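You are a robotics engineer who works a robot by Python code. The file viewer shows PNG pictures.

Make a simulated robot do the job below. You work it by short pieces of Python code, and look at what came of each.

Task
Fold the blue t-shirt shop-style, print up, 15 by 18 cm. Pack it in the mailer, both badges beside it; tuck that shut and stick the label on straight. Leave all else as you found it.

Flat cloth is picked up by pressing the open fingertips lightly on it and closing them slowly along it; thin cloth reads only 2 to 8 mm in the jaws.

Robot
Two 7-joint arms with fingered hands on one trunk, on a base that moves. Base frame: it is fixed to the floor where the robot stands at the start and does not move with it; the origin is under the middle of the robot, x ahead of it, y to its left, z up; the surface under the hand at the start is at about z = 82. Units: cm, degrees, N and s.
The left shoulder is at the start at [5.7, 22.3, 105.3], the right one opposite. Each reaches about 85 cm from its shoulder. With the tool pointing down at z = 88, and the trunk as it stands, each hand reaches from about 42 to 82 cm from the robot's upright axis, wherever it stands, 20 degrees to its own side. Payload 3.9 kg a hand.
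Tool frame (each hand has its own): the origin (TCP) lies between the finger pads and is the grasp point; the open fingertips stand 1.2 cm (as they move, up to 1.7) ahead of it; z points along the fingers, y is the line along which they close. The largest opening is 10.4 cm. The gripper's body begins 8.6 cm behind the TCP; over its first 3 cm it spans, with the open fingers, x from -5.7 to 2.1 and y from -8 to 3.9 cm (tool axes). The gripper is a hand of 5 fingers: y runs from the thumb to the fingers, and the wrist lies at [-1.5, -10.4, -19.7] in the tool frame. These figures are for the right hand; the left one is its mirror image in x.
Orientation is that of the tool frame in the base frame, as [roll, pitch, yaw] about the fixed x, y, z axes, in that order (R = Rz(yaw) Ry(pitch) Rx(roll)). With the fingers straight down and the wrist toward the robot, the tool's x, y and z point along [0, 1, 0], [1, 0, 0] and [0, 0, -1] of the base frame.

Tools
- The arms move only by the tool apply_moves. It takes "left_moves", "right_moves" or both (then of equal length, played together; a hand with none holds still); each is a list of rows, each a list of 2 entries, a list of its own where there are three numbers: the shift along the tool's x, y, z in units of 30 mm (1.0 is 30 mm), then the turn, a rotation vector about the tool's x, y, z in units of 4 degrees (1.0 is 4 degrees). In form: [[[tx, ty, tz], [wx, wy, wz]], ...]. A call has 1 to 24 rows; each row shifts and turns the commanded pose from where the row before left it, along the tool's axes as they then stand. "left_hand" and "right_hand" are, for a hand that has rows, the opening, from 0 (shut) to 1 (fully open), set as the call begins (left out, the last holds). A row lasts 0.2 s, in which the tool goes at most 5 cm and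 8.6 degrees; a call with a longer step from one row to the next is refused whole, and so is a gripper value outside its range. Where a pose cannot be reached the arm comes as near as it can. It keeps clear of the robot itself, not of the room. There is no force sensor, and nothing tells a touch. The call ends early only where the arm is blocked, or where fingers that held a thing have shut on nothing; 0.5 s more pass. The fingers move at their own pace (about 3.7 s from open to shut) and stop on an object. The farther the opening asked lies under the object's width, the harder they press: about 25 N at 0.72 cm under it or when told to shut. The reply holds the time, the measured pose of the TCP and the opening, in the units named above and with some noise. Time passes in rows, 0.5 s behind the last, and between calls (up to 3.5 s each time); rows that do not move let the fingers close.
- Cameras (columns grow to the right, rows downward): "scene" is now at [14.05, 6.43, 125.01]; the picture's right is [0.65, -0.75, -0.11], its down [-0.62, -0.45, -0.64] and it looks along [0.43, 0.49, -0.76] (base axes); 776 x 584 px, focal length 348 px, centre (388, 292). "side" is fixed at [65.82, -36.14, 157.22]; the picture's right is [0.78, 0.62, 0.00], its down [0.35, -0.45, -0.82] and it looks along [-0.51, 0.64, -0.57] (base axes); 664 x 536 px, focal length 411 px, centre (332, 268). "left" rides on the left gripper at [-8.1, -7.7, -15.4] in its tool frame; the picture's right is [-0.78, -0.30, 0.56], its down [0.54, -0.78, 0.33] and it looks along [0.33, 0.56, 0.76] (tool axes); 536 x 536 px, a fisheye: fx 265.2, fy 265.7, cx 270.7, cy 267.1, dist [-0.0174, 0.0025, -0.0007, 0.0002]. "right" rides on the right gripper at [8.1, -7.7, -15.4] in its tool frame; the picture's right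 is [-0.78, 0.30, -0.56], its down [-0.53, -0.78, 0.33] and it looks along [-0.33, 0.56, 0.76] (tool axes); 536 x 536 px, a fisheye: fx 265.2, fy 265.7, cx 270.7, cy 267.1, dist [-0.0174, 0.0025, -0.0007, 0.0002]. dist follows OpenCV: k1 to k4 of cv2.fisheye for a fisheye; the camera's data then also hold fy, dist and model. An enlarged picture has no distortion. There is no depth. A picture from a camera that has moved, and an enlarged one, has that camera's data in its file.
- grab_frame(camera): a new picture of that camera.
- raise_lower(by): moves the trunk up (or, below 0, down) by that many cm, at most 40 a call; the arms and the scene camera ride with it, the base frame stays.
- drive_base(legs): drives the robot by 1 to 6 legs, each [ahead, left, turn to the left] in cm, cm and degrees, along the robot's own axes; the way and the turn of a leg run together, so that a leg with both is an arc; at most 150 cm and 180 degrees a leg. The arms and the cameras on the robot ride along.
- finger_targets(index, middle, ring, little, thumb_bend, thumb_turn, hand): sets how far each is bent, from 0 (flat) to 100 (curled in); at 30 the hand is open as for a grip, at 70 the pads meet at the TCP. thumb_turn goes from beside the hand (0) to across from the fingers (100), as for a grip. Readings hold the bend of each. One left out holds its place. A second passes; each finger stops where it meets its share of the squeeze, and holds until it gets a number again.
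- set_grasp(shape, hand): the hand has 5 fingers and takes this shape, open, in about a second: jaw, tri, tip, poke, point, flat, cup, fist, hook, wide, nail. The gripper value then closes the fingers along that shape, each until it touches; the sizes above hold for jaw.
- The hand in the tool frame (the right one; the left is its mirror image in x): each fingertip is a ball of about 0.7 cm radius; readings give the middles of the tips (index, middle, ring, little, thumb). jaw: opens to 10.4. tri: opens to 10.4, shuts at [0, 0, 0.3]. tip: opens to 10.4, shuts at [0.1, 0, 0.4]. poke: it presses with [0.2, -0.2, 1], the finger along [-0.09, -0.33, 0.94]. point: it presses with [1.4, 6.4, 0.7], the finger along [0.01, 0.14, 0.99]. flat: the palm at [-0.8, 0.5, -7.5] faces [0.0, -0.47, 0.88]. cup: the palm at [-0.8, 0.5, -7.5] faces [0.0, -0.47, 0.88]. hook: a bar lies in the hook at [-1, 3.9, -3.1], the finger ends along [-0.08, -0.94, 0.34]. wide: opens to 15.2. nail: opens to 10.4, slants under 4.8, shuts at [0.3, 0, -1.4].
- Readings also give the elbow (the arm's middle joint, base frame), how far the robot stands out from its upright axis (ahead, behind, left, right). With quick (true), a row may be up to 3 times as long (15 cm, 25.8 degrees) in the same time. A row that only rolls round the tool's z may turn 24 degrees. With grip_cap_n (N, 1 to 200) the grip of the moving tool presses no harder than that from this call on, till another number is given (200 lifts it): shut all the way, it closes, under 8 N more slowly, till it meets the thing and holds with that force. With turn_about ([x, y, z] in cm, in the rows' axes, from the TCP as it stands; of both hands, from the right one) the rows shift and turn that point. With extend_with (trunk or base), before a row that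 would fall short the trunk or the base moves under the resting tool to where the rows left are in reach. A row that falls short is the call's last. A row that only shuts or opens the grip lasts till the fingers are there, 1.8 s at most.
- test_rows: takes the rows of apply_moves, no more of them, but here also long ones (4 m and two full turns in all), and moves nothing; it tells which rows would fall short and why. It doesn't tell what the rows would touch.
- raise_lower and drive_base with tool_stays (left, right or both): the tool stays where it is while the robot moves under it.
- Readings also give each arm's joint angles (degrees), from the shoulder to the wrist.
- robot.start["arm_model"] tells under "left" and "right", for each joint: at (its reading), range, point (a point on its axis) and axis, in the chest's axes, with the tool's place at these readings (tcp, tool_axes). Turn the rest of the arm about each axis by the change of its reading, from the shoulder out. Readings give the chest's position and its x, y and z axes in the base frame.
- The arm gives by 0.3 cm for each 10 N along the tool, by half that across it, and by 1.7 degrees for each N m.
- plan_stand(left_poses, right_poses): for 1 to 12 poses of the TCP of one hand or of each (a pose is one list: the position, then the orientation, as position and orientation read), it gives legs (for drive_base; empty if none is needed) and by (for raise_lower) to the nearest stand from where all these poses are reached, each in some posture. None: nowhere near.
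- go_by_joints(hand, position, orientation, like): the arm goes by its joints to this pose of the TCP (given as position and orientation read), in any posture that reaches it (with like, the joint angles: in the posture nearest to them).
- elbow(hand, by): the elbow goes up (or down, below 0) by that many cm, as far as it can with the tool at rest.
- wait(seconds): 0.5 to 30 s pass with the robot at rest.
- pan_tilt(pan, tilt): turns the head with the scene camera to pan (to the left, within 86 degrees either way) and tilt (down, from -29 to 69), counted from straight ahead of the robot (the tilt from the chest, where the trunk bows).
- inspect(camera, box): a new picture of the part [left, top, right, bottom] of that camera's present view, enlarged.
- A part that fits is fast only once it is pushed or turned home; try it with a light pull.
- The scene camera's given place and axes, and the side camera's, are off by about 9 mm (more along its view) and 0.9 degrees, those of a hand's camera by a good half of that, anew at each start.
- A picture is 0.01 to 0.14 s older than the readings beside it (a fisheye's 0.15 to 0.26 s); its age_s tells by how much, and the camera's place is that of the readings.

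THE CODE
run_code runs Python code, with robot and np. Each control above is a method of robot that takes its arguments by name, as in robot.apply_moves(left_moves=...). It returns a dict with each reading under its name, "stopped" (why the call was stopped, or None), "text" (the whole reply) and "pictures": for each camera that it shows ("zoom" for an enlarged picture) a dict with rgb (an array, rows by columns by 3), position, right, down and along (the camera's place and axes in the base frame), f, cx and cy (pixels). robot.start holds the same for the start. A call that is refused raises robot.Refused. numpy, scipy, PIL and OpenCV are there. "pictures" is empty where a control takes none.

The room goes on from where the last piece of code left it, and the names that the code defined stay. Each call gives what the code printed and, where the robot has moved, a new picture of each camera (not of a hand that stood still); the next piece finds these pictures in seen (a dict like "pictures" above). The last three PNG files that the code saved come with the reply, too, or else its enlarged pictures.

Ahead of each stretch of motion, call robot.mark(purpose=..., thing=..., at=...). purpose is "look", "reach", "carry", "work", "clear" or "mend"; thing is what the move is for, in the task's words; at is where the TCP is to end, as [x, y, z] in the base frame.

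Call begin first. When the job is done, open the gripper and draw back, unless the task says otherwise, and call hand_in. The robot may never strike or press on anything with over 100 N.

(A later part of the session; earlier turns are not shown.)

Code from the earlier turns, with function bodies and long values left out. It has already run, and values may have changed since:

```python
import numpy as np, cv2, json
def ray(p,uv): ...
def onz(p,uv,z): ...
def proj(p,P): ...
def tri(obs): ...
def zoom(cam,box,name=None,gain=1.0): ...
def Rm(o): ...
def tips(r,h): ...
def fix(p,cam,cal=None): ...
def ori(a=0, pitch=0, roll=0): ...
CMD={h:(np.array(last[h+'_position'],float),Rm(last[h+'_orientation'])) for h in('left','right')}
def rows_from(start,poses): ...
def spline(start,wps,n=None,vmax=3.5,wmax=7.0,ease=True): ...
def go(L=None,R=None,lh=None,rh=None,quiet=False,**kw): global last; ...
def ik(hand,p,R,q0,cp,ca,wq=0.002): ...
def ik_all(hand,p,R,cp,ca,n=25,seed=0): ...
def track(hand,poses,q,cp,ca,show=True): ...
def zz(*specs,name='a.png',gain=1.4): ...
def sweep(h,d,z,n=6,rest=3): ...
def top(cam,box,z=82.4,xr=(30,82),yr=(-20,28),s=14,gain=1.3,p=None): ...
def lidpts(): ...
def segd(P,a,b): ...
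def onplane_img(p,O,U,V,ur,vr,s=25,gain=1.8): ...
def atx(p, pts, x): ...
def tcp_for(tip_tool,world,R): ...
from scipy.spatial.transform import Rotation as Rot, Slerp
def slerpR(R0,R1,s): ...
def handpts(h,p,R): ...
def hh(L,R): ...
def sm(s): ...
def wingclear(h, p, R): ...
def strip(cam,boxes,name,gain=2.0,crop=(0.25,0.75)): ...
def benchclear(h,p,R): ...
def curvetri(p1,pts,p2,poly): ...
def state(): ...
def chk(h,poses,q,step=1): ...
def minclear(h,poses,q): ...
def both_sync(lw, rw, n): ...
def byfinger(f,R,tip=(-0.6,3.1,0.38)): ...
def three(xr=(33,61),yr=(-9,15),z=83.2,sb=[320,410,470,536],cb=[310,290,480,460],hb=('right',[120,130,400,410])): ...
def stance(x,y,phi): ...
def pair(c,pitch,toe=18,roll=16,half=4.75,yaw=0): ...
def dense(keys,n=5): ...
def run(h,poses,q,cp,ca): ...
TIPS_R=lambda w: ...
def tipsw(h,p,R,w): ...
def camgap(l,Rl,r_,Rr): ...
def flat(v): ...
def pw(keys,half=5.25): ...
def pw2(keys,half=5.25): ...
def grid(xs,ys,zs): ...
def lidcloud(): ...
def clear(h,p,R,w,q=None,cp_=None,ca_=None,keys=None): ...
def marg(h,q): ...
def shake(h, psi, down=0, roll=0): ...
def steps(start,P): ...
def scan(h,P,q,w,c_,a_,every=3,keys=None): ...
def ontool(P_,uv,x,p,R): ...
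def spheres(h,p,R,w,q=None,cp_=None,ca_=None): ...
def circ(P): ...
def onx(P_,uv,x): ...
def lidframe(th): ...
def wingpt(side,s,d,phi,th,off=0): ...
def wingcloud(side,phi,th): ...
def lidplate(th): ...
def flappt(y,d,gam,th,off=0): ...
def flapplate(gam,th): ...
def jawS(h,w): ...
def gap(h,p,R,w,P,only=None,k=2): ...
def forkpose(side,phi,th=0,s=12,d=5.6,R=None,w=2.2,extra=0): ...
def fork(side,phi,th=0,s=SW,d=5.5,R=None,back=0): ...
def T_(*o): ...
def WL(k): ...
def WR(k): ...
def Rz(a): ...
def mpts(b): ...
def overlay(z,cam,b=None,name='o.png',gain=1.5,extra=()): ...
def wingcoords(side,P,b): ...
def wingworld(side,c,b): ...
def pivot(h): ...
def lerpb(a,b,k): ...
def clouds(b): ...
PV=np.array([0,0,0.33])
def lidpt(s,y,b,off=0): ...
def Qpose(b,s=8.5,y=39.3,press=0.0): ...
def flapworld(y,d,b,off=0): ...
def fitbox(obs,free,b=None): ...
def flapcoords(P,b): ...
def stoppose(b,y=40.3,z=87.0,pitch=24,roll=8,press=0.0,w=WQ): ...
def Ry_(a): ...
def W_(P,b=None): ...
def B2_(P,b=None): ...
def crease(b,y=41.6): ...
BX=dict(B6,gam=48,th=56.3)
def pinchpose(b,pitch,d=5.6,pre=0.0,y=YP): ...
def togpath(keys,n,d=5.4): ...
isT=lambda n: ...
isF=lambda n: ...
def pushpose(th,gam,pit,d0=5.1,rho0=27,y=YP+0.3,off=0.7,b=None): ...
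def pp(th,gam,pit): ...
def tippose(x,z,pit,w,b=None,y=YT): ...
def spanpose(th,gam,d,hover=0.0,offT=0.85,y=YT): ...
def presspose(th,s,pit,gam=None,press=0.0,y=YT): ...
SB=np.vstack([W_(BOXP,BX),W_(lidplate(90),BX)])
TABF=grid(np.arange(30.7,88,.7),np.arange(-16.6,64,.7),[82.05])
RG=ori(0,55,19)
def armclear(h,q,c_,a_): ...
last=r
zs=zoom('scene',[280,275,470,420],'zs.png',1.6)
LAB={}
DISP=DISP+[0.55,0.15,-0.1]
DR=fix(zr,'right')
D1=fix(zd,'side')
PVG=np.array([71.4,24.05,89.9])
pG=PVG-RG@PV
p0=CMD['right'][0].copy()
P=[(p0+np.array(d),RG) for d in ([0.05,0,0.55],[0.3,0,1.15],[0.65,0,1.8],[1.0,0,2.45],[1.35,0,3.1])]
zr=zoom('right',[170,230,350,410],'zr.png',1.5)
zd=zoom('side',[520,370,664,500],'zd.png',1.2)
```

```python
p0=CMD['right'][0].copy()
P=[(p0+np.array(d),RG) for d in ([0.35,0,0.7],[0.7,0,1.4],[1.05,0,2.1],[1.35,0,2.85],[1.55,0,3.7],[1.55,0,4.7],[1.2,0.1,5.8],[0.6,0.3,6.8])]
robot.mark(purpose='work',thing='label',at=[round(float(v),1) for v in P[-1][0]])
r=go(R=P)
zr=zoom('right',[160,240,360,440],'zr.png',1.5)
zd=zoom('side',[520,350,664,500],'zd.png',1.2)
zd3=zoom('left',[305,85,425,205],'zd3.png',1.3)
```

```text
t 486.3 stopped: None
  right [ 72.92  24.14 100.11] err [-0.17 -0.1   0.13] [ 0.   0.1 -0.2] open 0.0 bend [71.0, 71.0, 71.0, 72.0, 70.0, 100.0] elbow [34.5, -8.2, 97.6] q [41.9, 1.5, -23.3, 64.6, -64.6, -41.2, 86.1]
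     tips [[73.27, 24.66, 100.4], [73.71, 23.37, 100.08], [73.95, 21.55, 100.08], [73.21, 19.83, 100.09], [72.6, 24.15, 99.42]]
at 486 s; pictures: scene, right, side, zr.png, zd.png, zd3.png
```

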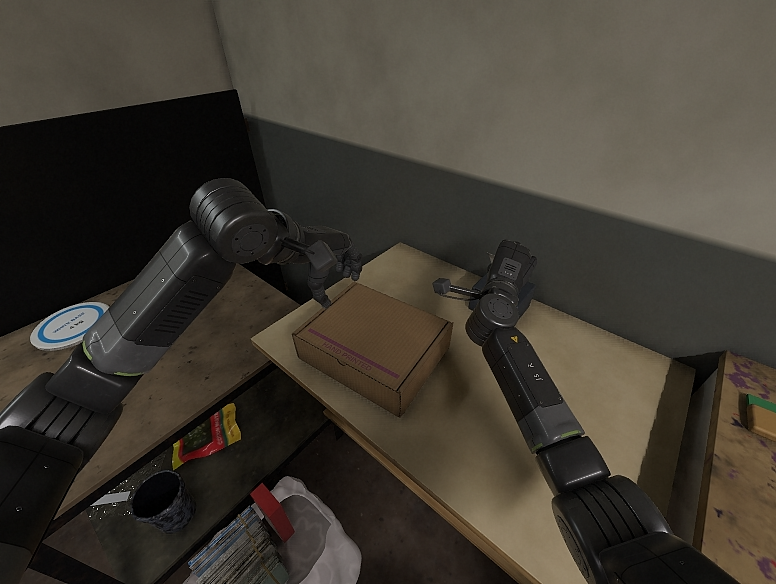

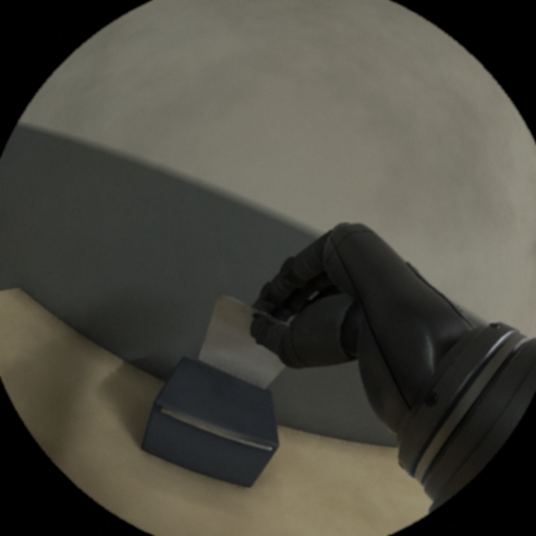

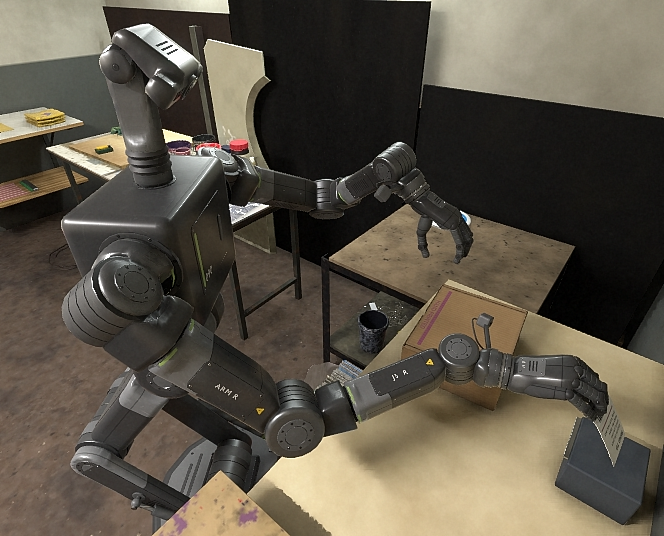

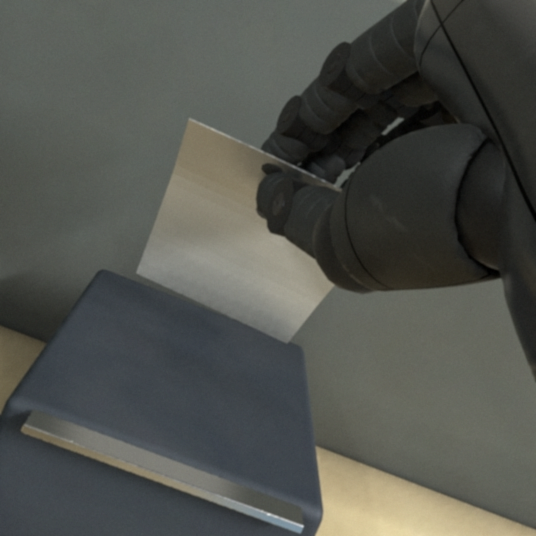

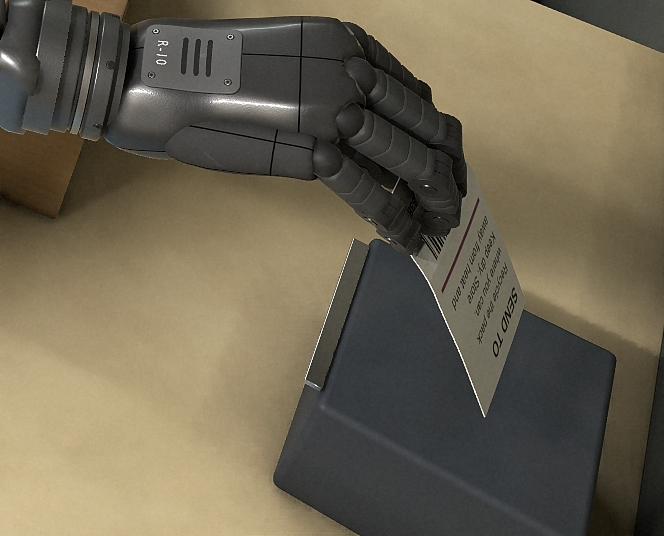

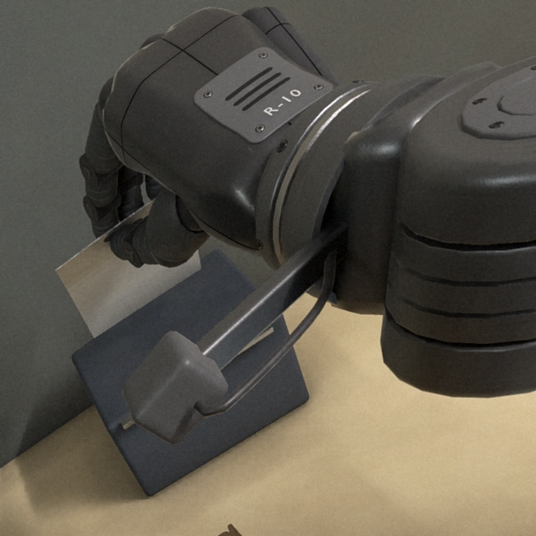

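```python
DR=fix(zr,'right'); D1=fix(zd,'side'); D3=fix(zd3,'left')
LC={}
for k,o in dict(NL=[(DR,(189,119)),(D3,(56,269))],FL=[(DR,(137,273)),(D1,(525,301)),(D3,(93,337))],FR=[(DR,(290,342)),(D1,(485,416)),(D3,(200,271))]).items():
    X,res=tri(o); LC[k]=X; print(k,X,res)
print('FL r+s',tri([(DR,(137,273)),(D1,(525,301))]),'FR r+s',tri([(DR,(290,342)),(D1,(485,416))]))
for a_,c_ in (('NL','FL'),('FR','FL')):
    d=LC[c_]-LC[a_]; print(a_,c_,d,np.linalg.norm(d).round(2),'yaw',np.degrees(np.arctan2(d[1],d[0])).round(1),'slope',np.degrees(np.arcsin(d[2]/np.linalg.norm(d))).round(1))
pr,Rr=np.array(last['right_position']),Rm(last['right_orientation'])
for k,v in LC.items(): print(k,'tool',(Rr.T@(v-pr)).round(2))
# right edge profile from the side camera, on the plane of the right edge
yR=LC['FR'][1]
for uv in [(391,195),(405,240),(420,272),(440,307),(460,353),(485,416)]:
    o,d=ray(D1,uv); print(uv,(o+d*(yR-o[1])/d[1]).round(2))
```

```text
NL [ 73.14  28.07 100.54] [0.01 0.01]
FL [79.57 27.98 91.97] [0.1  0.04 0.14]
FR [79.08 20.46 91.68] [0.18 0.02 0.19]
FL r+s (array([79.53, 27.91, 91.95]), array([0.03, 0.03])) FR r+s (array([79.06, 20.32, 91.77]), array([0.04, 0.04]))
NL FL [ 6.43 -0.09 -8.57] 10.71 yaw -0.8 slope -53.1
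FR FL [0.49 7.52 0.29] 7.54 yaw 86.3 slope 2.2
NL tool [3.74 0.47 1.2 ]
FL tool [ 0.36 -2.85 10.82]
FR tool [-6.68 -3.35  8.17]
(391, 195) [ 71.95  20.46 101.79]
(405, 240) [73.21 20.46 99.64]
(420, 272) [74.28 20.46 98.23]
(440, 307) [75.56 20.46 96.78]
(460, 353) [77.07 20.46 94.68]
(485, 416) [79.11 20.46 91.67]
at 486 s; pictures: none, as the robot has not moved
```

```python
Ps=fix(zs,'scene')
cpH,caH,qL,qR=state()
cpL,caL=np.array([3.46,-2.6,105.71]),np.array([[0.8085,0.5639,-0.1685],[-0.5721,0.8202,-0.0004],[0.138,0.0968,0.9857]])
FLt=Rr.T@(np.array([79.53,27.91,91.95])-pr); FRt=Rr.T@(np.array([79.06,20.36,91.75])-pr)
lat=(FLt-FRt)/np.linalg.norm(FLt-FRt); FC=(FLt+FRt)/2; PIN=np.array([0.0,0,0.33])
def Rlab(pit,yaw=None):
    yaw=BX['yaw'] if yaw is None else yaw
    R=ori(yaw,pit,19); a=R@lat; t=Rz(yaw)@[0,1,0]; ax=np.cross(a,t)
    return Rot.from_rotvec(ax/np.linalg.norm(ax)*np.arccos(a@t)).as_matrix()@R
def hh2(pl,Rl,wl,pr_,Rr_,wr):
    A_=jawS('left',wl);B_=jawS('right',wr)
    o=min((np.linalg.norm(pl+Rl@np.array(a[0])-pr_-Rr_@np.array(c[0]))-a[1]-c[1],i,j) for i,a in A_.items() for j,c in B_.items()); return round(o[0],1),o[1],o[2]
XF=52.3; YC=39.95; ZL=90.33
RH=Rlab(68); v=Rz(-BX['yaw'])@(RH@(FC-PIN)); print('pinch->far centre',v,np.linalg.norm(v))
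pH=W_([XF,YC,ZL+1.0],BX)-RH@FC
pLay=W_([XF-9.75,YC-v[1],ZL+3.2],BX)-RH@PIN
RLp=ori(BX['yaw']-10,6,0); pLp=W_([50.6,41.2,ZL+1.1],BX)
RLw=ori(BX['yaw']-15,15,0); pLw=W_([51.0,48.5,102.0],BX)
for nm,(c_,a_) in dict(high=(cpH,caH),mid=((cpH+2*cpL)/3,Rot.from_matrix((caH+2*caL)/3).as_matrix()),low=(cpL,caL)).items():
    print(nm)
    for n2,h,p,R,q0 in (('hover','right',pH,RH,qR),('lay','right',pLay,RH,qR),('stop','right',W_([33.3,41.3,87.0],BX),RH,qR),('wait','left',pLw,RLw,qL),('pin','left',pLp,RLp,qL),('end','left',W_([41,38,91.4],BX),RLp,qL)):
        q,e=ik(h,p,R,q0,c_,a_); print('   ',n2,p.round(1),q.round(),round(e,2),marg(h,q),armclear(h,q,c_,a_))
print('lay clear',gap('right',pLay,RH,1.6,SB,k=3),gap('right',pLay,RH,1.6,TABF,k=1))
print('hh',hh2(pLw,RLw,0.5,pH,RH,0),hh2(pLp,RLp,0.5,pLay,RH,1.5))
```

```text
pinch->far centre [ 7.79252334  0.05532355 -6.48288811] 10.13678050491488
high
    hover [45.5 38.3 97.9] [ 32. -15. -51.  64. -90. -61.  99.] 0.0 8 (7.4, array([24., -3., 95.]))
    lay [43.6 38.1 93.7] [ 30. -16. -54.  57. -94. -64. 106.] 0.0 7 (6.4, array([23., -3., 95.]))
    stop [34.5 38.5 87. ] [ 37. -22. -88.  40. -69. -87. 118.] 0.13 1 (9.5, array([22.,  0., 97.]))
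    wait [ 51.2  47.8 102. ] [ 68.  17. -32.  52.  65. -63. -32.] 0.0 40 (21.4, array([ 10.,  39., 110.]))
    pin [51.7 40.5 91.4] [ 60.  14. -44.  58.  53. -59. -13.] 0.0 37 (14.2, array([ 10.,  37., 106.]))
    end [42.5 36.2 91.4] [ 48.  28. -45.  90.  49. -64.   3.] 0.0 51 (16.0, array([  1.,  40., 102.]))
mid
    hover [45.5 38.3 97.9] [ 35. -18. -46.  84. -83. -58.  74.] 0.0 5 (0.3, array([25., -1., 84.]))
    lay [43.6 38.1 93.7] [ 32. -17. -50.  81. -88. -60.  81.] 0.0 6 (1.1, array([24., -2., 83.]))
    stop [34.5 38.5 87. ] [ 25. -21. -61.  71. -97. -71.  92.] 0.0 2 (5.3, array([19., -3., 82.]))
    wait [ 51.2  47.8 102. ] [ 80.  20. -31.  62.  64. -75. -21.] 0.0 40 (17.8, array([ 12.,  43., 103.]))
    pin [51.7 40.5 91.4] [ 71.  18. -41.  73.  53. -73.  -4.] 0.0 41 (11.5, array([12., 41., 98.]))
    end [42.5 36.2 91.4] [ 61.  29. -40. 101.  53. -80.  10.] 0.0 35 (15.1, array([ 4., 43., 95.]))
low
    hover [45.5 38.3 97.9] [ 39. -21. -45.  90. -78. -59.  63.] 0.0 2 (-0.5, array([25.,  1., 80.]))
    lay [43.6 38.1 93.7] [ 35. -20. -48.  88. -84. -60.  70.] 0.0 3 (1.0, array([24., -1., 78.]))
    stop [34.5 38.5 87. ] [ 27. -22. -60.  81. -95. -69.  81.] 0.0 1 (6.2, array([20., -2., 77.]))
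    wait [ 51.2  47.8 102. ] [ 88.  21. -31.  63.  64. -80. -18.] 0.0 35 (15.9, array([ 13.,  44., 100.]))
    pin [51.7 40.5 91.4] [ 77.  19. -40.  77.  54. -79.  -0.] 0.0 36 (10.0, array([13., 42., 95.]))
    end [42.5 36.2 91.4] [ 69.  29. -37. 104.  56. -87.  13.] 0.0 28 (13.9, array([ 7., 45., 92.]))
lay clear [('th10', 0.4), ('th11', 0.6), ('th02', 0.6)] [('wrist', 6.1)]
hh (np.float64(8.3), 'th10', 'ix10') (np.float64(1.8), 'th22', 'ix10')
at 486 s; pictures: none, as the robot has not moved
```

```python
n=15
PR=spline(CMD['right'],[(np.array([60.0,30.8,101.0]),slerpR(CMD['right'][1],RH,0.55)),(np.array([48.0,37.5,99.3]),RH),(pH,RH)],n=n)
PL=spline(CMD['left'],[(np.array([45.0,45.5,106.0]),slerpR(CMD['left'][1],RLw,0.6)),(pLw,RLw)],n=n)
print([hh2(a[0],a[1],3,c[0],c[1],0)[0] for a,c in zip(PL,PR)])
print([round(float((p+R@FC)[2]),1) for p,R in PR],[gap('right',p,R,0,SB,k=1)[0][1] for p,R in PR],steps(CMD['right'],PR))
t=robot.test_rows(left_moves=rows_from(CMD['left'],PL),right_moves=rows_from(CMD['right'],PR))['text']; print(t[:200])
if t.startswith('every') or 'every row is in reach' in t:
    robot.mark(purpose='carry',thing='label',at=[round(float(v),1) for v in pH])
    r=go(L=PL,R=PR,lh=0.12)
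    zr=zoom('right',[60,200,360,500],'zr.png',1.5)
    zb=zoom('side',[390,270,560,420],'zb.png',1.3)
    zs=zoom('scene',[280,260,470,420],'zs.png',1.5)
```

```text
[np.float64(12.7), np.float64(11.7), np.float64(10.6), np.float64(9.8), np.float64(9.7), np.float64(10.1), np.float64(10.3), np.float64(11.0), np.float64(11.9), np.float64(10.3), np.float64(8.8), np.float64(7.9), np.float64(8.0), np.float64(8.0), np.float64(8.2)]
[91.9, 92.2, 92.6, 92.9, 93.2, 93.4, 93.6, 93.7, 93.6, 93.5, 93.3, 93.0, 92.5, 91.7, 91.3] [9.9, 9.4, 8.8, 8.1, 7.3, 6.6, 5.9, 5.2, 4.6, 4.5, 4.7, 5.0, 4.7, 4.6, 4.6] (np.float64(2.5), np.float64(1.5))
every row is in reach
left fingertips at the last pose, as now bent (base frame): [[54.5, 46.7, 102.6], [54.6, 48.4, 102.6], [54.8, 50.0, 103.0], [54.9, 51.6, 104.2], [47.8, 48.3, 100.9]]
right finger
t 490.2 stopped: None
  left [ 51.06  47.85 102.04] err [-0.12  0.06  0.04] [-0.1  0.2  0.2] open 1.32 bend [66.0, 65.0, 65.0, 65.0, 65.0, 100.0] elbow [9.2, 40.0, 110.6] q [68.4, 18.6, -35.8, 52.4, 67.0, -62.3, -30.2]
     tips [[52.38, 47.04, 101.97], [52.52, 48.79, 101.97], [52.82, 50.38, 102.38], [52.85, 51.95, 103.58], [49.84, 47.98, 101.41]]
  right [45.43 38.32 98.  ] err [-0.07  0.    0.07] [0.1 0.1 0. ] open 0.0 bend [71.0, 71.0, 71.0, 72.0, 70.0, 100.0] elbow [32.2, -2.7, 99.6] q [48.7, -6.8, -79.0, 64.8, -61.0, -80.1, 103.4]
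     tips [[45.61, 38.9, 98.34], [46.33, 37.7, 98.17], [46.87, 35.95, 98.29], [46.46, 34.13, 98.21], [45.37, 38.35, 97.25]]
at 490 s; pictures: scene, right, left, side, zr.png, zb.png, zs.png
```

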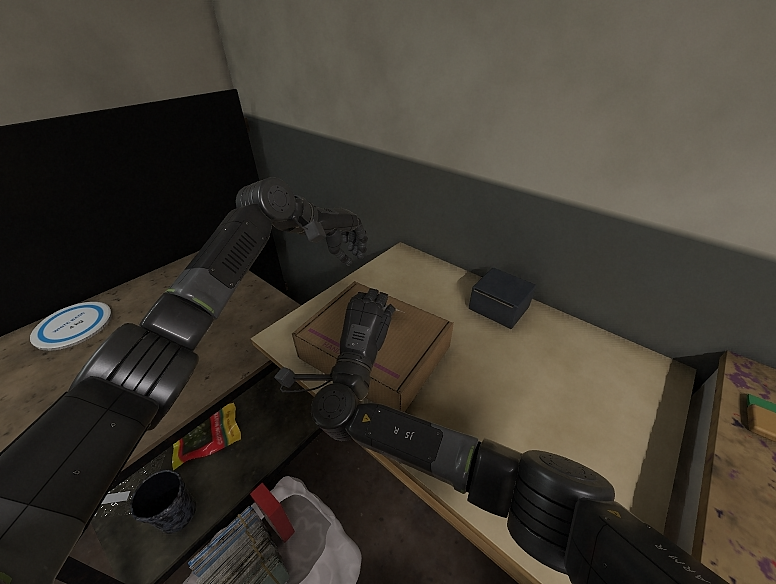

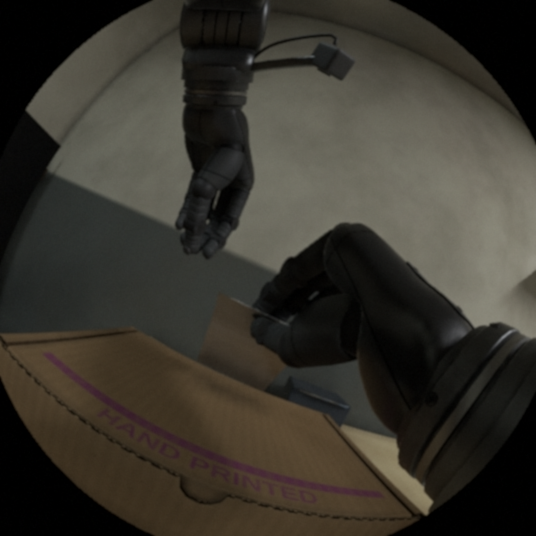

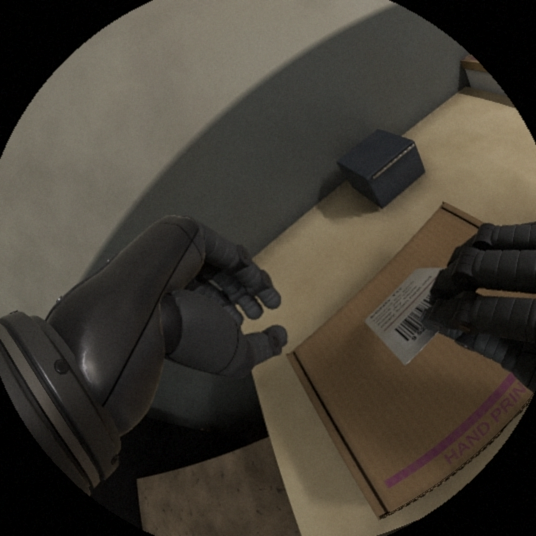

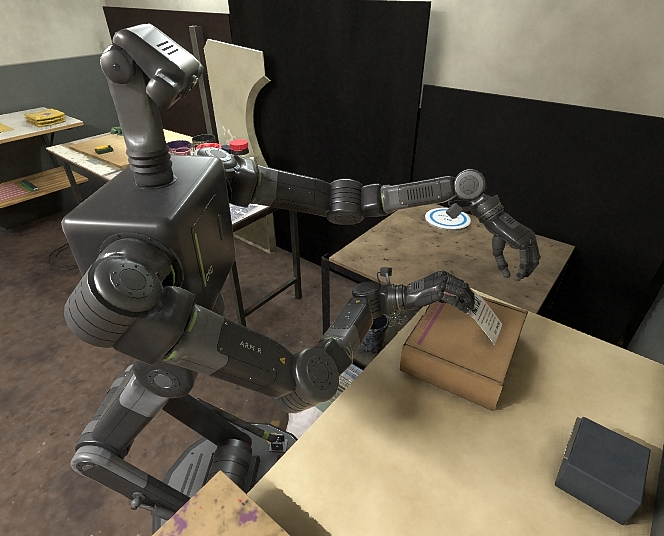

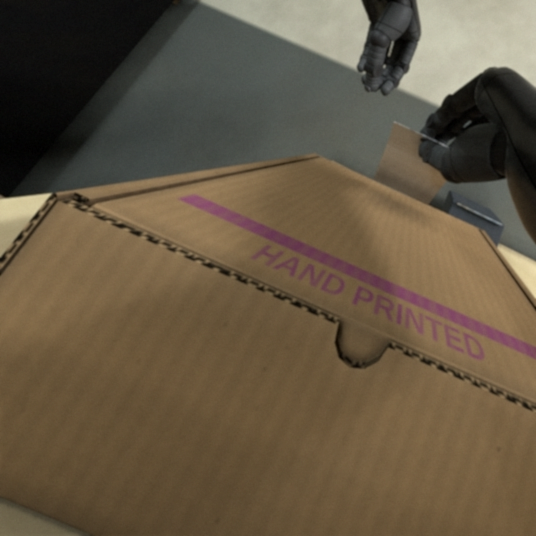

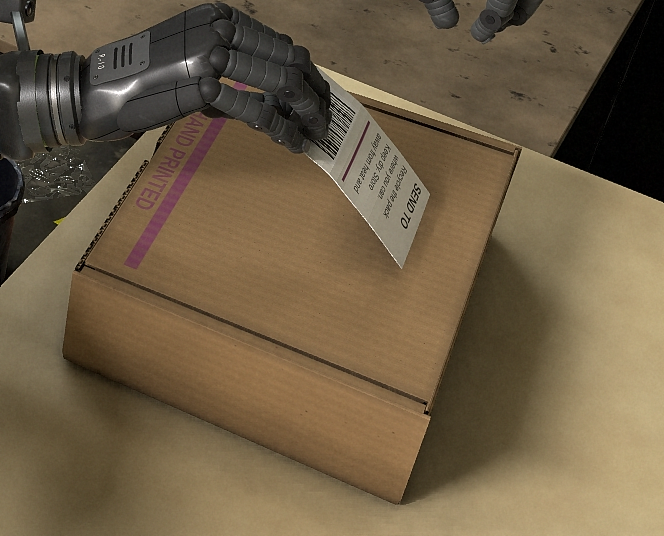

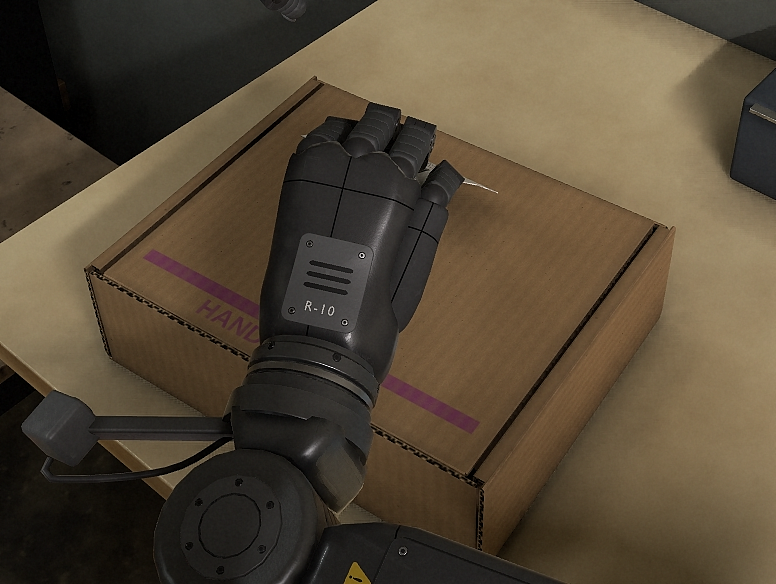

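```python
zl=zoom('left',[275,185,475,385],'zl.png',1.8)
zb2=zoom('side',[440,280,540,390],'zb2.png',1.3)
zr2=zoom('right',[180,280,340,440],'zr2.png',2.0)
```

```text
at 490 s; pictures: zl.png, zb2.png, zr2.png
```

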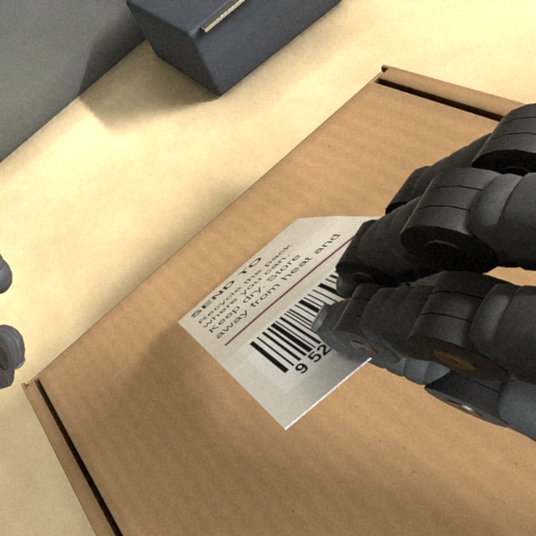

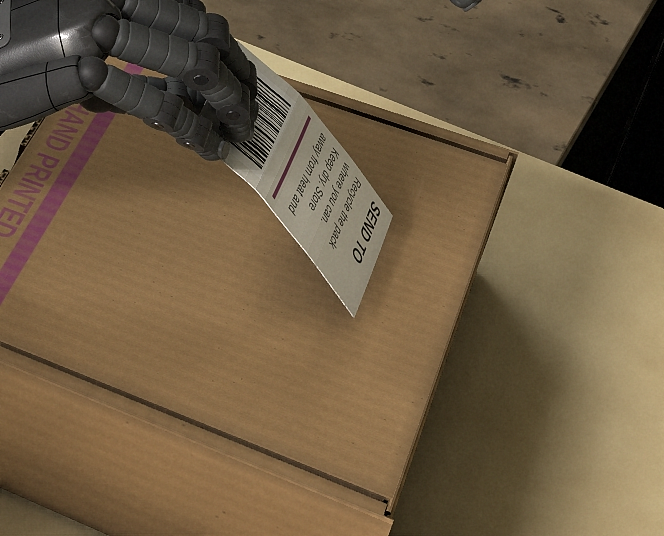

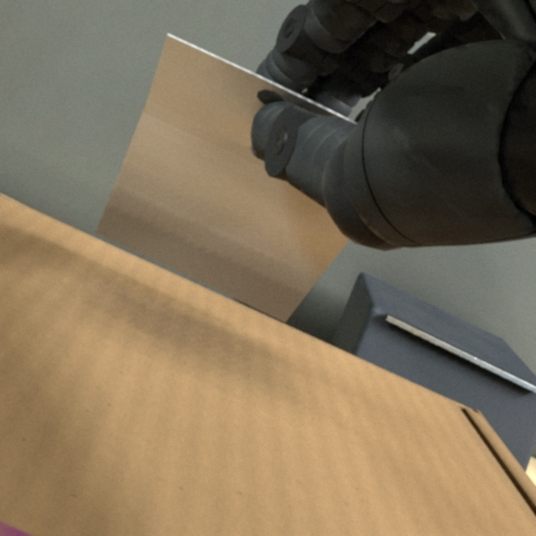

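```python
QL,QS,QR,QC=fix(zl,'left'),fix(zb2,'side'),fix(zr2,'right'),fix(zs,'scene')
def linedir(obs):
    N=[np.cross(ray(P_,a)[1],ray(P_,c)[1]) for P_,a,c in obs]; N=np.array([n/np.linalg.norm(n) for n in N]); d=np.linalg.svd(N)[2][-1]; d*=np.sign(d[1])
    return round(float(np.degrees(np.arctan2(-d[0],d[1]))),2),round(float(np.degrees(np.arcsin(d[2]))),2),np.degrees(N@d).round(2)
print('label far edge yaw,tilt',linedir([(QL,(178,321),(299,218)),(QS,(392,216),(354,318)),(QR,(97,235),(286,322))]))
print('label near edge + far',linedir([(QL,(286,430),(370,359)),(QS,(308,118),(272,197)),(QR,(167,35),(356,121))]))
print('lid back edge',linedir([(QL,(37,380),(376,80)),(QS,(509,160),(390,505)),(QR,(0,194),(465,405))]))
FLw,e1=tri([(QL,(178,321)),(QS,(392,216)),(QR,(97,235))]); FRw,e2=tri([(QL,(299,218)),(QS,(354,318)),(QR,(286,322)),(QC,(498,193))]); NLw,e3=tri([(QL,(286,430)),(QR,(167,35))])
print(e1,e2,e3)
BLw,e1=tri([(QL,(37,380)),(QS,(507,163)),(QC,(324,83))]); BRw,e2=tri([(QL,(376,80)),(QS,(387,503)),(QR,(463,407)),(QC,(655,225))]); print(e1,e2)
for n_,v_ in dict(FL=FLw,FR=FRw,NL=NLw,lidBL=BLw,lidBR=BRw).items(): print(n_,B2_(v_,BX).round(2))
```

```text
label far edge yaw,tilt (7.34, 0.81, array([ 0.24, -0.18, -0.14]))
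label near edge + far (7.87, -0.28, array([-0.49,  0.48,  0.21]))
lid back edge (6.8, 0.13, array([-0.2 ,  0.14,  0.12]))
[0.11 0.11 0.15] [0.05 0.07 0.14 0.12] [0. 0.]
[0.12 0.1  0.18] [0.12 0.07 0.2  0.15]
FL [52.13 43.82 91.2 ]
FR [52.21 36.26 91.11]
NL [43.44 43.64 98.29]
lidBL [56.03 52.32 90.17]
lidBR [55.91 27.5  90.01]
at 490 s; pictures: none, as the robot has not moved
```

```python
ZL=90.2
farw=(FLw+FRw)/2; pin0=CMD['right'][0]+CMD['right'][1]@PIN
Rc=Rz(-0.7)@CMD['right'][1]
ey=Rz(BX['yaw'])@np.array([0,1,0.]); exb=Rz(BX['yaw'])@np.array([1,0,0.])
Rc=Rot.from_rotvec(exb*np.radians(-0.4)).as_matrix()@Rc
vv=Rc@CMD['right'][1].T@(pin0-farw); far1=farw-ey*0.1-[0,0,1.05]; print('pinch from far edge',(Rz(-BX['yaw'])@vv).round(2),np.linalg.norm(vv).round(2))
h0=vv[2]; x0=-vv@exb; y0=vv@ey; a0=np.arctan2(h0,x0); c0=np.hypot(h0,x0); a1=np.arctan2(3.35,9.3); c1=np.hypot(3.35,9.3)
PR=[(far1+[0,0,0.55]+vv-Rc@PIN,Rc),(far1+vv-Rc@PIN,Rc)]
for k in np.linspace(0,1,7)[1:]:
    a_=a0+(a1-a0)*k; c_=c0+(c1-c0)*k**2; R=Rot.from_rotvec(ey*np.radians(2*k)).as_matrix()@Rc
    PR.append((far1-exb*c_*np.cos(a_)+ey*y0+[0,0,c_*np.sin(a_)]-R@PIN,R))
RLp=ori(BX['yaw']-8,1,0); pLp=W_([50.35,41.5,ZL+1.1-0.25],BX)
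PL=spline(CMD['left'],[(W_([52.0,44.0,97.5],BX),slerpR(CMD['left'][1],RLp,0.7)),(pLp+[0.3,0,2.6],RLp)],n=8)
print([hh2(a[0],a[1],1.3,c[0],c[1],0) for a,c in zip(PL,PR)],hh2(pLp,RLp,1.3,*PR[-1],1.3))
print([gap('right',p,R,1.3,SB,k=1)[0] for p,R in PR[-2:]]); print(np.round([p for p,_ in PR],2))
cp,ca,qL,qR=state(); print(ik('left',pLp,RLp,qL,cp,ca))
t=robot.test_rows(left_moves=rows_from(CMD['left'],PL+[(pLp,RLp)]),right_moves=rows_from(CMD['right'],PR+PR[-1:]))['text']; print(t[:400])
```

```text
pinch from far edge [-7.66 -0.    6.66] 10.15
[(np.float64(7.8), 'th10', 'ix10'), (np.float64(6.9), 'th10', 'ix10'), (np.float64(6.2), 'th10', 'ix10'), (np.float64(5.6), 'th11', 'ix10'), (np.float64(4.9), 'th11', 'ix10'), (np.float64(4.3), 'th11', 'ix10'), (np.float64(3.5), 'th12', 'ix10'), (np.float64(3.3), 'th11', 'ix10')] (np.float64(1.8), 'th22', 'ix10')
[('th10', 1.1), ('th10', 0.5)]
[[45.49 38.36 97.44]
 [45.49 38.36 96.89]
 [45.1  38.31 96.4 ]
 [44.76 38.27 95.88]
 [44.46 38.24 95.33]
 [44.21 38.21 94.77]
 [44.01 38.18 94.18]
 [43.86 38.17 93.59]]
(array([ 62.48219369,  12.11495318, -44.93840722,  53.8929686 ,
        51.45868628, -62.29546482, -11.03932414]), np.float64(0.0007929759459223789))
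every row is in reach
left fingertips at the last pose, as now bent (base frame): [[52.6, 40.1, 90.8], [52.6, 41.8, 90.8], [52.7, 43.4, 91.2], [52.9, 45.0, 92.4], [50.0, 40.8, 90.8]]
right fingertips at the last pose, as now bent (base frame): [[44.0, 38.8, 94.0], [44.7, 37.5, 93.8], [45.1, 35.7, 94.0], [44.7, 33.9, 93.9], [43.7, 38.2, 92.9]]
at 490 s; pictures: scene, side
```

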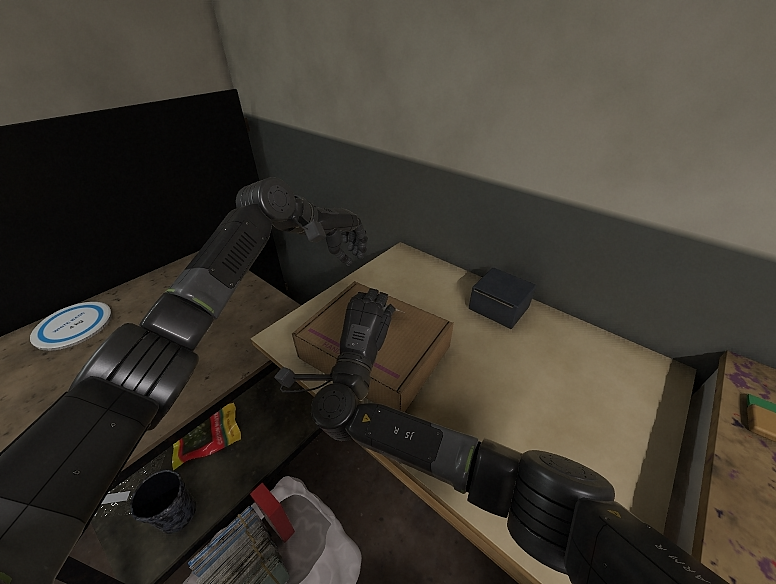

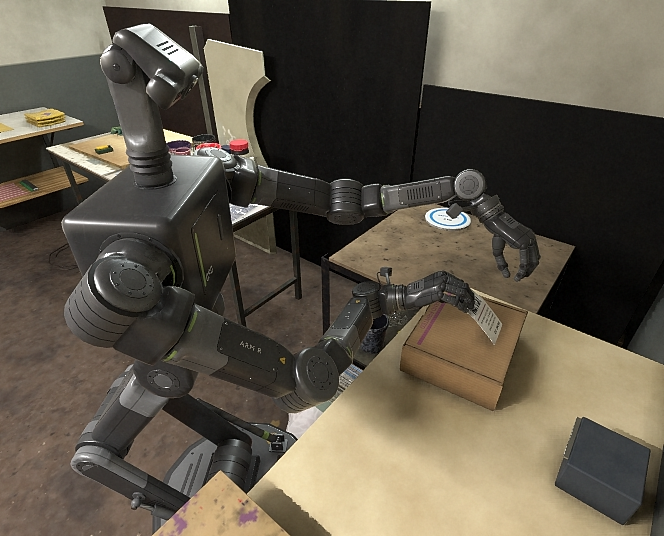

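```python
robot.mark(purpose='carry',thing='label',at=[round(float(v),1) for v in PR[-1][0]])
r=go(L=PL,R=PR)
zb2=zoom('side',[440,280,540,390],'zb2.png',1.3)
zr2=zoom('right',[160,250,340,430],'zr2.png',2.0)
zl=zoom('left',[220,220,420,420],'zl.png',1.8)
```

```text
t 492.5 stopped: None
  left [51.56 40.79 93.74] err [-0.11  0.03  0.09] [-0.1 -0.1 -0. ] open 1.32 bend [66.0, 65.0, 65.0, 65.0, 65.0, 100.0] elbow [11.3, 37.0, 108.2] q [64.9, 12.5, -45.4, 55.3, 52.4, -64.9, -9.4]
     tips [[52.91, 40.14, 93.34], [52.84, 41.89, 93.36], [53.05, 43.51, 93.74], [53.19, 45.07, 94.95], [50.22, 40.78, 93.41]]
  right [43.78 38.1  93.65] err [-0.08 -0.07  0.06] [-0.2 -0.2 -0.2] open 0.0 bend [71.0, 71.0, 71.0, 72.0, 71.0, 100.0] elbow [31.2, -1.6, 99.8] q [49.1, -9.4, -87.1, 58.8, -55.8, -84.9, 109.3]
     tips [[43.98, 38.68, 93.98], [44.75, 37.3, 93.75], [45.19, 35.71, 93.95], [44.74, 33.89, 93.9], [43.66, 38.08, 92.94]]
at 492 s; pictures: scene, right, left, side, zb2.png, zr2.png, zl.png
```

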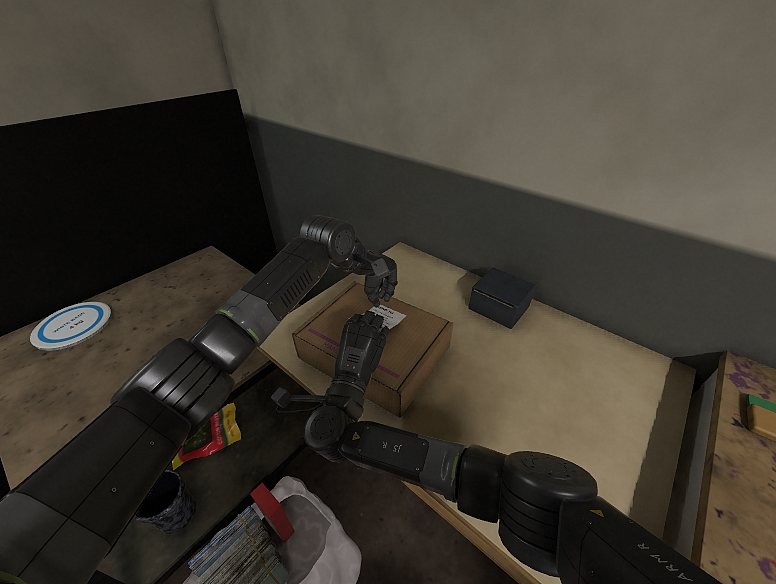

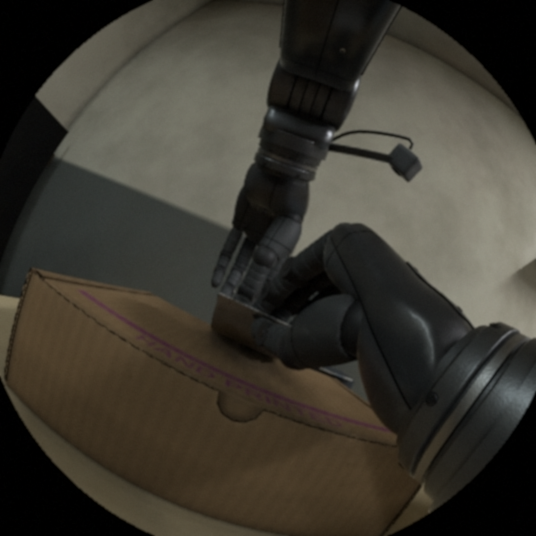

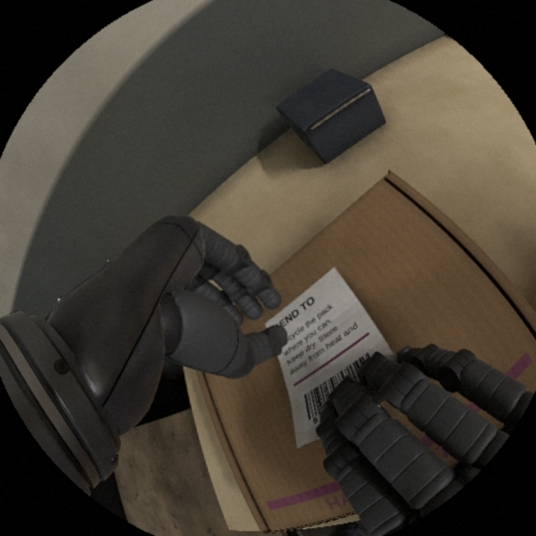

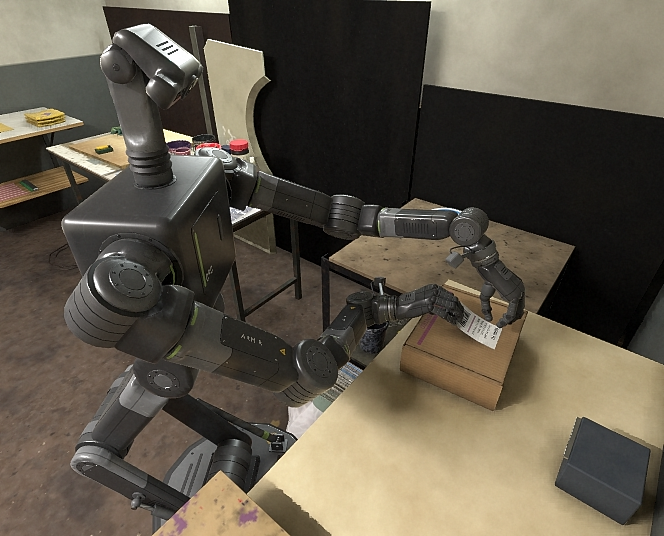

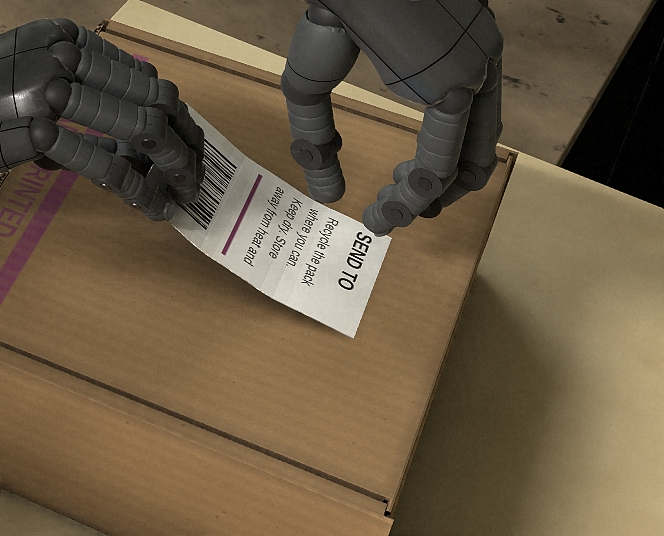

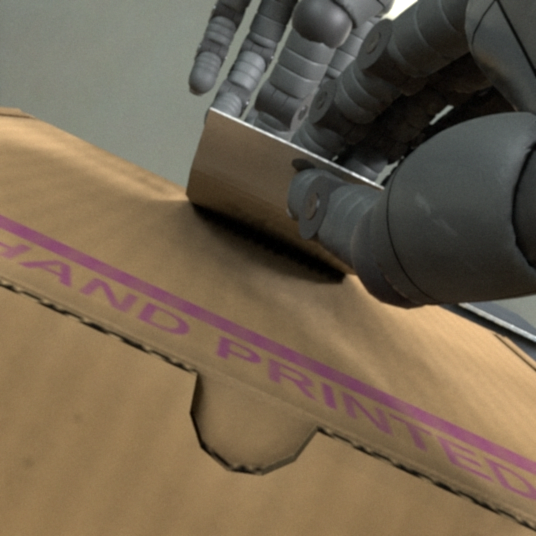

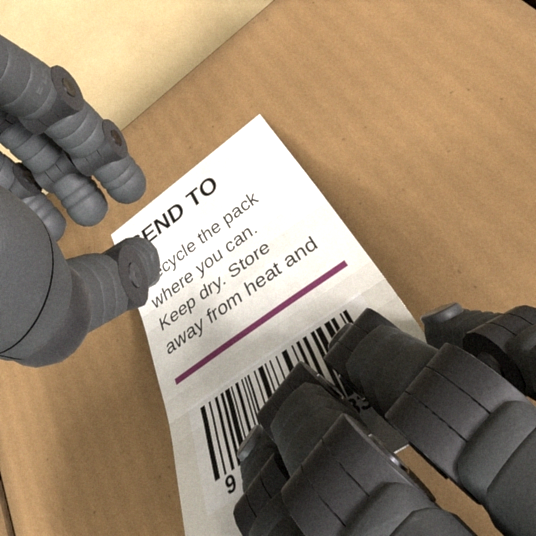

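```python
QL,QS=fix(zl,'left'),fix(zb2,'side')
def ang(P_,a,c,z=90.2):
    A_,C_=B2_(onz(P_,a,z),BX),B2_(onz(P_,c,z),BX); d=A_-C_; return A_.round(2),C_.round(2),round(float(np.degrees(np.arctan2(-d[0],d[1]))),2)
print('left  label',ang(QL,(111,233),(260,114)),' lid',ang(QL,(122,125),(270,0)))
print('side  label',ang(QS,(392,237),(354,338)),' lid',ang(QS,(509,160),(390,505)))
print(B2_(tips(last,'left'),BX).round(2))
```

```text
left  label (array([52.52, 43.59, 90.2 ]), array([52.5, 36. , 90.2]), -0.12)  lid (array([56.36, 40.93, 90.2 ]), array([56.26, 32.93, 90.2 ]), -0.73)
side  label (array([52.34, 43.67, 90.2 ]), array([52.4 , 36.03, 90.2 ]), 0.45)  lid (array([56.05, 52.41, 90.2 ]), array([55.97, 27.24, 90.2 ]), -0.18)
[[51.81 40.7  93.34]
 [51.94 42.45 93.36]
 [52.34 44.03 93.74]
 [52.66 45.56 94.95]
 [49.2  41.66 93.41]]
at 492 s; pictures: none, as the robot has not moved
```

```python
pLp=W_([50.55,41.5,ZL+1.1-0.3],BX)
cp,ca,qL,qR=state()
FW=W_(grid([34.75],np.arange(26.6,53.4,.25),np.arange(82.3,90.2,.25)),BX)
RS=ori(BX['yaw']+14,56,12); x=32.5
for _ in range(4):
    pS=W_([x,40.6,86.6],BX); x+=gap('right',pS,RS,1.3,FW,k=1)[0][1]+0.1
pS=W_([x-0.1,40.6,86.6],BX); print(B2_(pS,BX),gap('right',pS,RS,1.3,FW,k=4),gap('right',pS,RS,1.3,TABF,k=2))
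p0,R0_=CMD['right']; b0_=B2_(p0,BX); print(b0_)
WP=[(W_([b0_[0]-2.6,b0_[1],93.5],BX),R0_),(W_([35.5,40.2,93.2],BX),slerpR(R0_,RS,0.5)),(W_([32.6,40.5,91.3],BX),slerpR(R0_,RS,0.85)),(W_([32.2,40.6,88.0],BX),RS),(pS,RS)]
PR=spline(CMD['right'],WP,vmax=2.0)
q=qR
for p,R in PR:
    q,e=ik('right',p,R,q,cp,ca); print(B2_(p,BX).round(1),gap('right',p,R,1.3,SB,k=1),gap('right',p,R,1.3,TABF,k=1),marg('right',q),round(e,2),armclear('right',q,cp,ca))
print(hh2(W_([40,41.5,91],BX),RLp,1.3,pS,RS,1.3),hh2(W_([40,37.7,91],BX),RLp,1.3,pS,RS,1.3))
print(robot.test_rows(right_moves=rows_from(CMD['right'],PR))['text'][:300])
```

```text
[31.9 40.6 86.6] [('ri10', -0.0), ('ri01', 0.1), ('ri00', 0.2), ('li10', 0.3)] [('th10', 2.1), ('th02', 2.2)]
[42.58515049 39.82172465 93.58690376]
[41.9 39.8 93.6] [('th10', 0.5)] [('wrist', 7.0)] 13 0.0 (7.3, array([ 31.,  -1., 100.]))
[40.3 39.8 93.5] [('th10', 0.5)] [('carp', 7.6)] 13 0.0 (8.2, array([31., -1., 99.]))
[38.5 39.9 93.4] [('th10', 0.4)] [('carp', 8.4)] 13 0.0 (9.2, array([30., -2., 99.]))
[36.7 40.1 93.3] [('th10', 0.5)] [('th10', 8.5)] 12 0.0 (9.7, array([30., -2., 99.]))
[35.  40.3 93.1] [('th00', 0.7)] [('th10', 8.4)] 12 0.0 (9.9, array([29., -2., 98.]))
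[33.2 40.4 92.1] [('th00', 1.2)] [('th10', 7.5)] 11 0.0 (9.8, array([29., -2., 98.]))
[32.5 40.5 90.8] [('ri00', 0.6)] [('th10', 6.2)] 11 0.0 (9.5, array([28., -2., 97.]))
[32.3 40.6 88.9] [('ri01', -0.2)] [('th10', 4.4)] 11 0.0 (9.1, array([28., -2., 97.]))
[32.1 40.6 87.3] [('ri10', -0.2)] [('th10', 2.8)] 10 0.0 (8.9, array([27., -2., 97.]))
[31.9 40.6 86.6] [('ri10', 0.0)] [('th10', 2.1)] 9 0.0 (8.8, array([27., -2., 97.]))
(np.float64(3.9), 'th10', 'mi11') (np.float64(3.0), 'th10', 'ri11')
every row is in reach
right fingertips at the last pose, as now bent (base frame): [[33.3, 38.4, 87.0], [34.1, 37.0, 86.6], [34.7, 35.4, 86.9], [34.5, 33.6, 87.0], [32.8, 37.6, 86.0]]
at 492 s; pictures: scene, side
```

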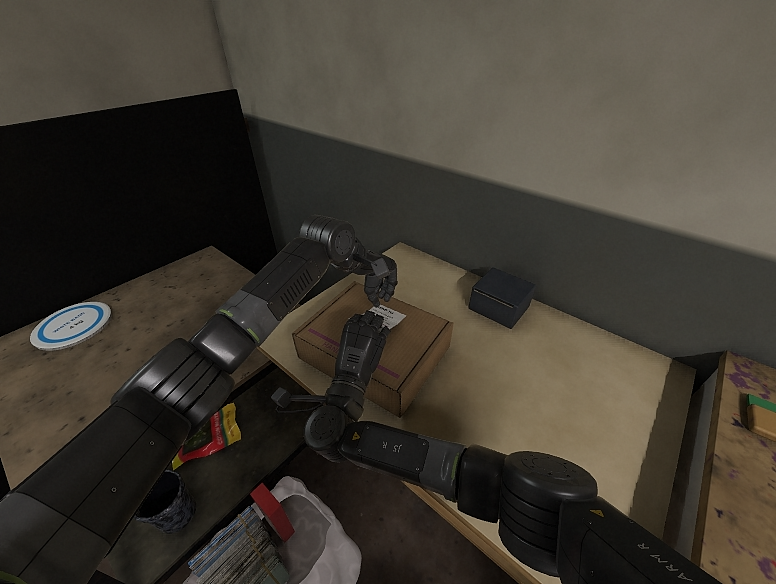

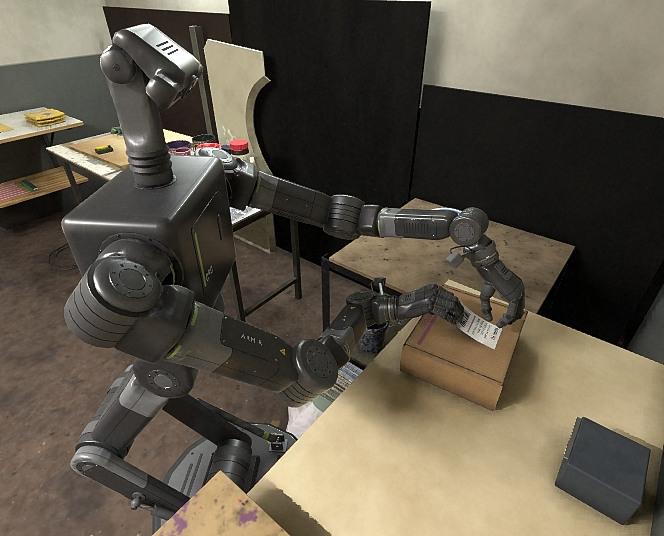

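```python
pS=W_([31.9,41.6,86.6],BX)
WP=[(W_([b0_[0]-2.6,b0_[1],93.55],BX),R0_),(W_([35.5,40.6,93.3],BX),slerpR(R0_,RS,0.5)),(W_([32.1,41.2,91.3],BX),slerpR(R0_,RS,0.85)),(W_([31.4,41.6,88.0],BX),RS),(pS,RS)]
PR=spline(CMD['right'],WP,vmax=2.0); print([gap('right',p,R,1.3,SB,k=1)[0][1] for p,R in PR])
pl0=CMD['left'][0]
PL=[(pl0+(pLp-pl0)*k,RLp) for k in (0.45,0.78,0.93,1.0)]
robot.mark(purpose='work',thing='label',at=[round(float(v),1) for v in pLp])
r=go(L=PL)
robot.mark(purpose='clear',thing='label',at=[round(float(v),1) for v in pS])
r=go(R=[CMD['right']],rh=1.35/10.4)
r=go(R=PR[:3])
zb2=zoom('side',[420,270,540,390],'zb2.png',1.3)
zl=zoom('left',[220,220,460,460],'zl.png',1.8)
```

```text
[0.5, 0.5, 0.5, 0.5, 0.8, 1.0, 1.6, 0.7, 0.6, 0.3, 0.0]
t 493.8 stopped: None
  left [51.46 40.8  91.33] err [-0.11  0.02  0.33] [-0.2 -0.2 -0.1] open 1.38 bend [66.0, 65.0, 65.0, 65.0, 65.0, 100.0] elbow [11.1, 36.5, 107.2] q [63.0, 12.2, -45.5, 53.7, 52.1, -62.2, -10.9]
     tips [[52.81, 40.15, 90.93], [52.74, 41.9, 90.95], [52.95, 43.52, 91.33], [53.09, 45.08, 92.54], [50.2, 40.73, 91.09]]
t 495.3 stopped: None
  right [43.78 38.07 93.68] err [-0.08 -0.1   0.09] [-0.2 -0.2 -0.3] open 1.62 bend [65.0, 65.0, 65.0, 65.0, 62.0, 100.0] elbow [31.2, -1.6, 99.8] q [49.2, -9.4, -87.1, 58.7, -55.8, -84.8, 109.3]
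     tips [[44.45, 38.93, 94.85], [45.08, 37.41, 94.74], [45.51, 35.8, 94.72], [45.28, 33.95, 95.3], [43.24, 38.05, 91.83]]
t 496.5 stopped: None
  right [40.01 37.81 93.54] err [-0.1  -0.07  0.02] [-0.2 -0.2  0.1] open 1.44 bend [64.0, 65.0, 65.0, 65.0, 64.0, 100.0] elbow [30.1, -1.8, 99.0] q [46.9, -10.2, -87.6, 63.0, -56.5, -87.5, 106.1]
     tips [[40.69, 38.69, 94.69], [41.34, 37.18, 94.58], [41.8, 35.58, 94.56], [41.62, 33.73, 95.15], [39.57, 37.78, 92.05]]
at 496 s; pictures: scene, right, left, side, zb2.png, zl.png
```

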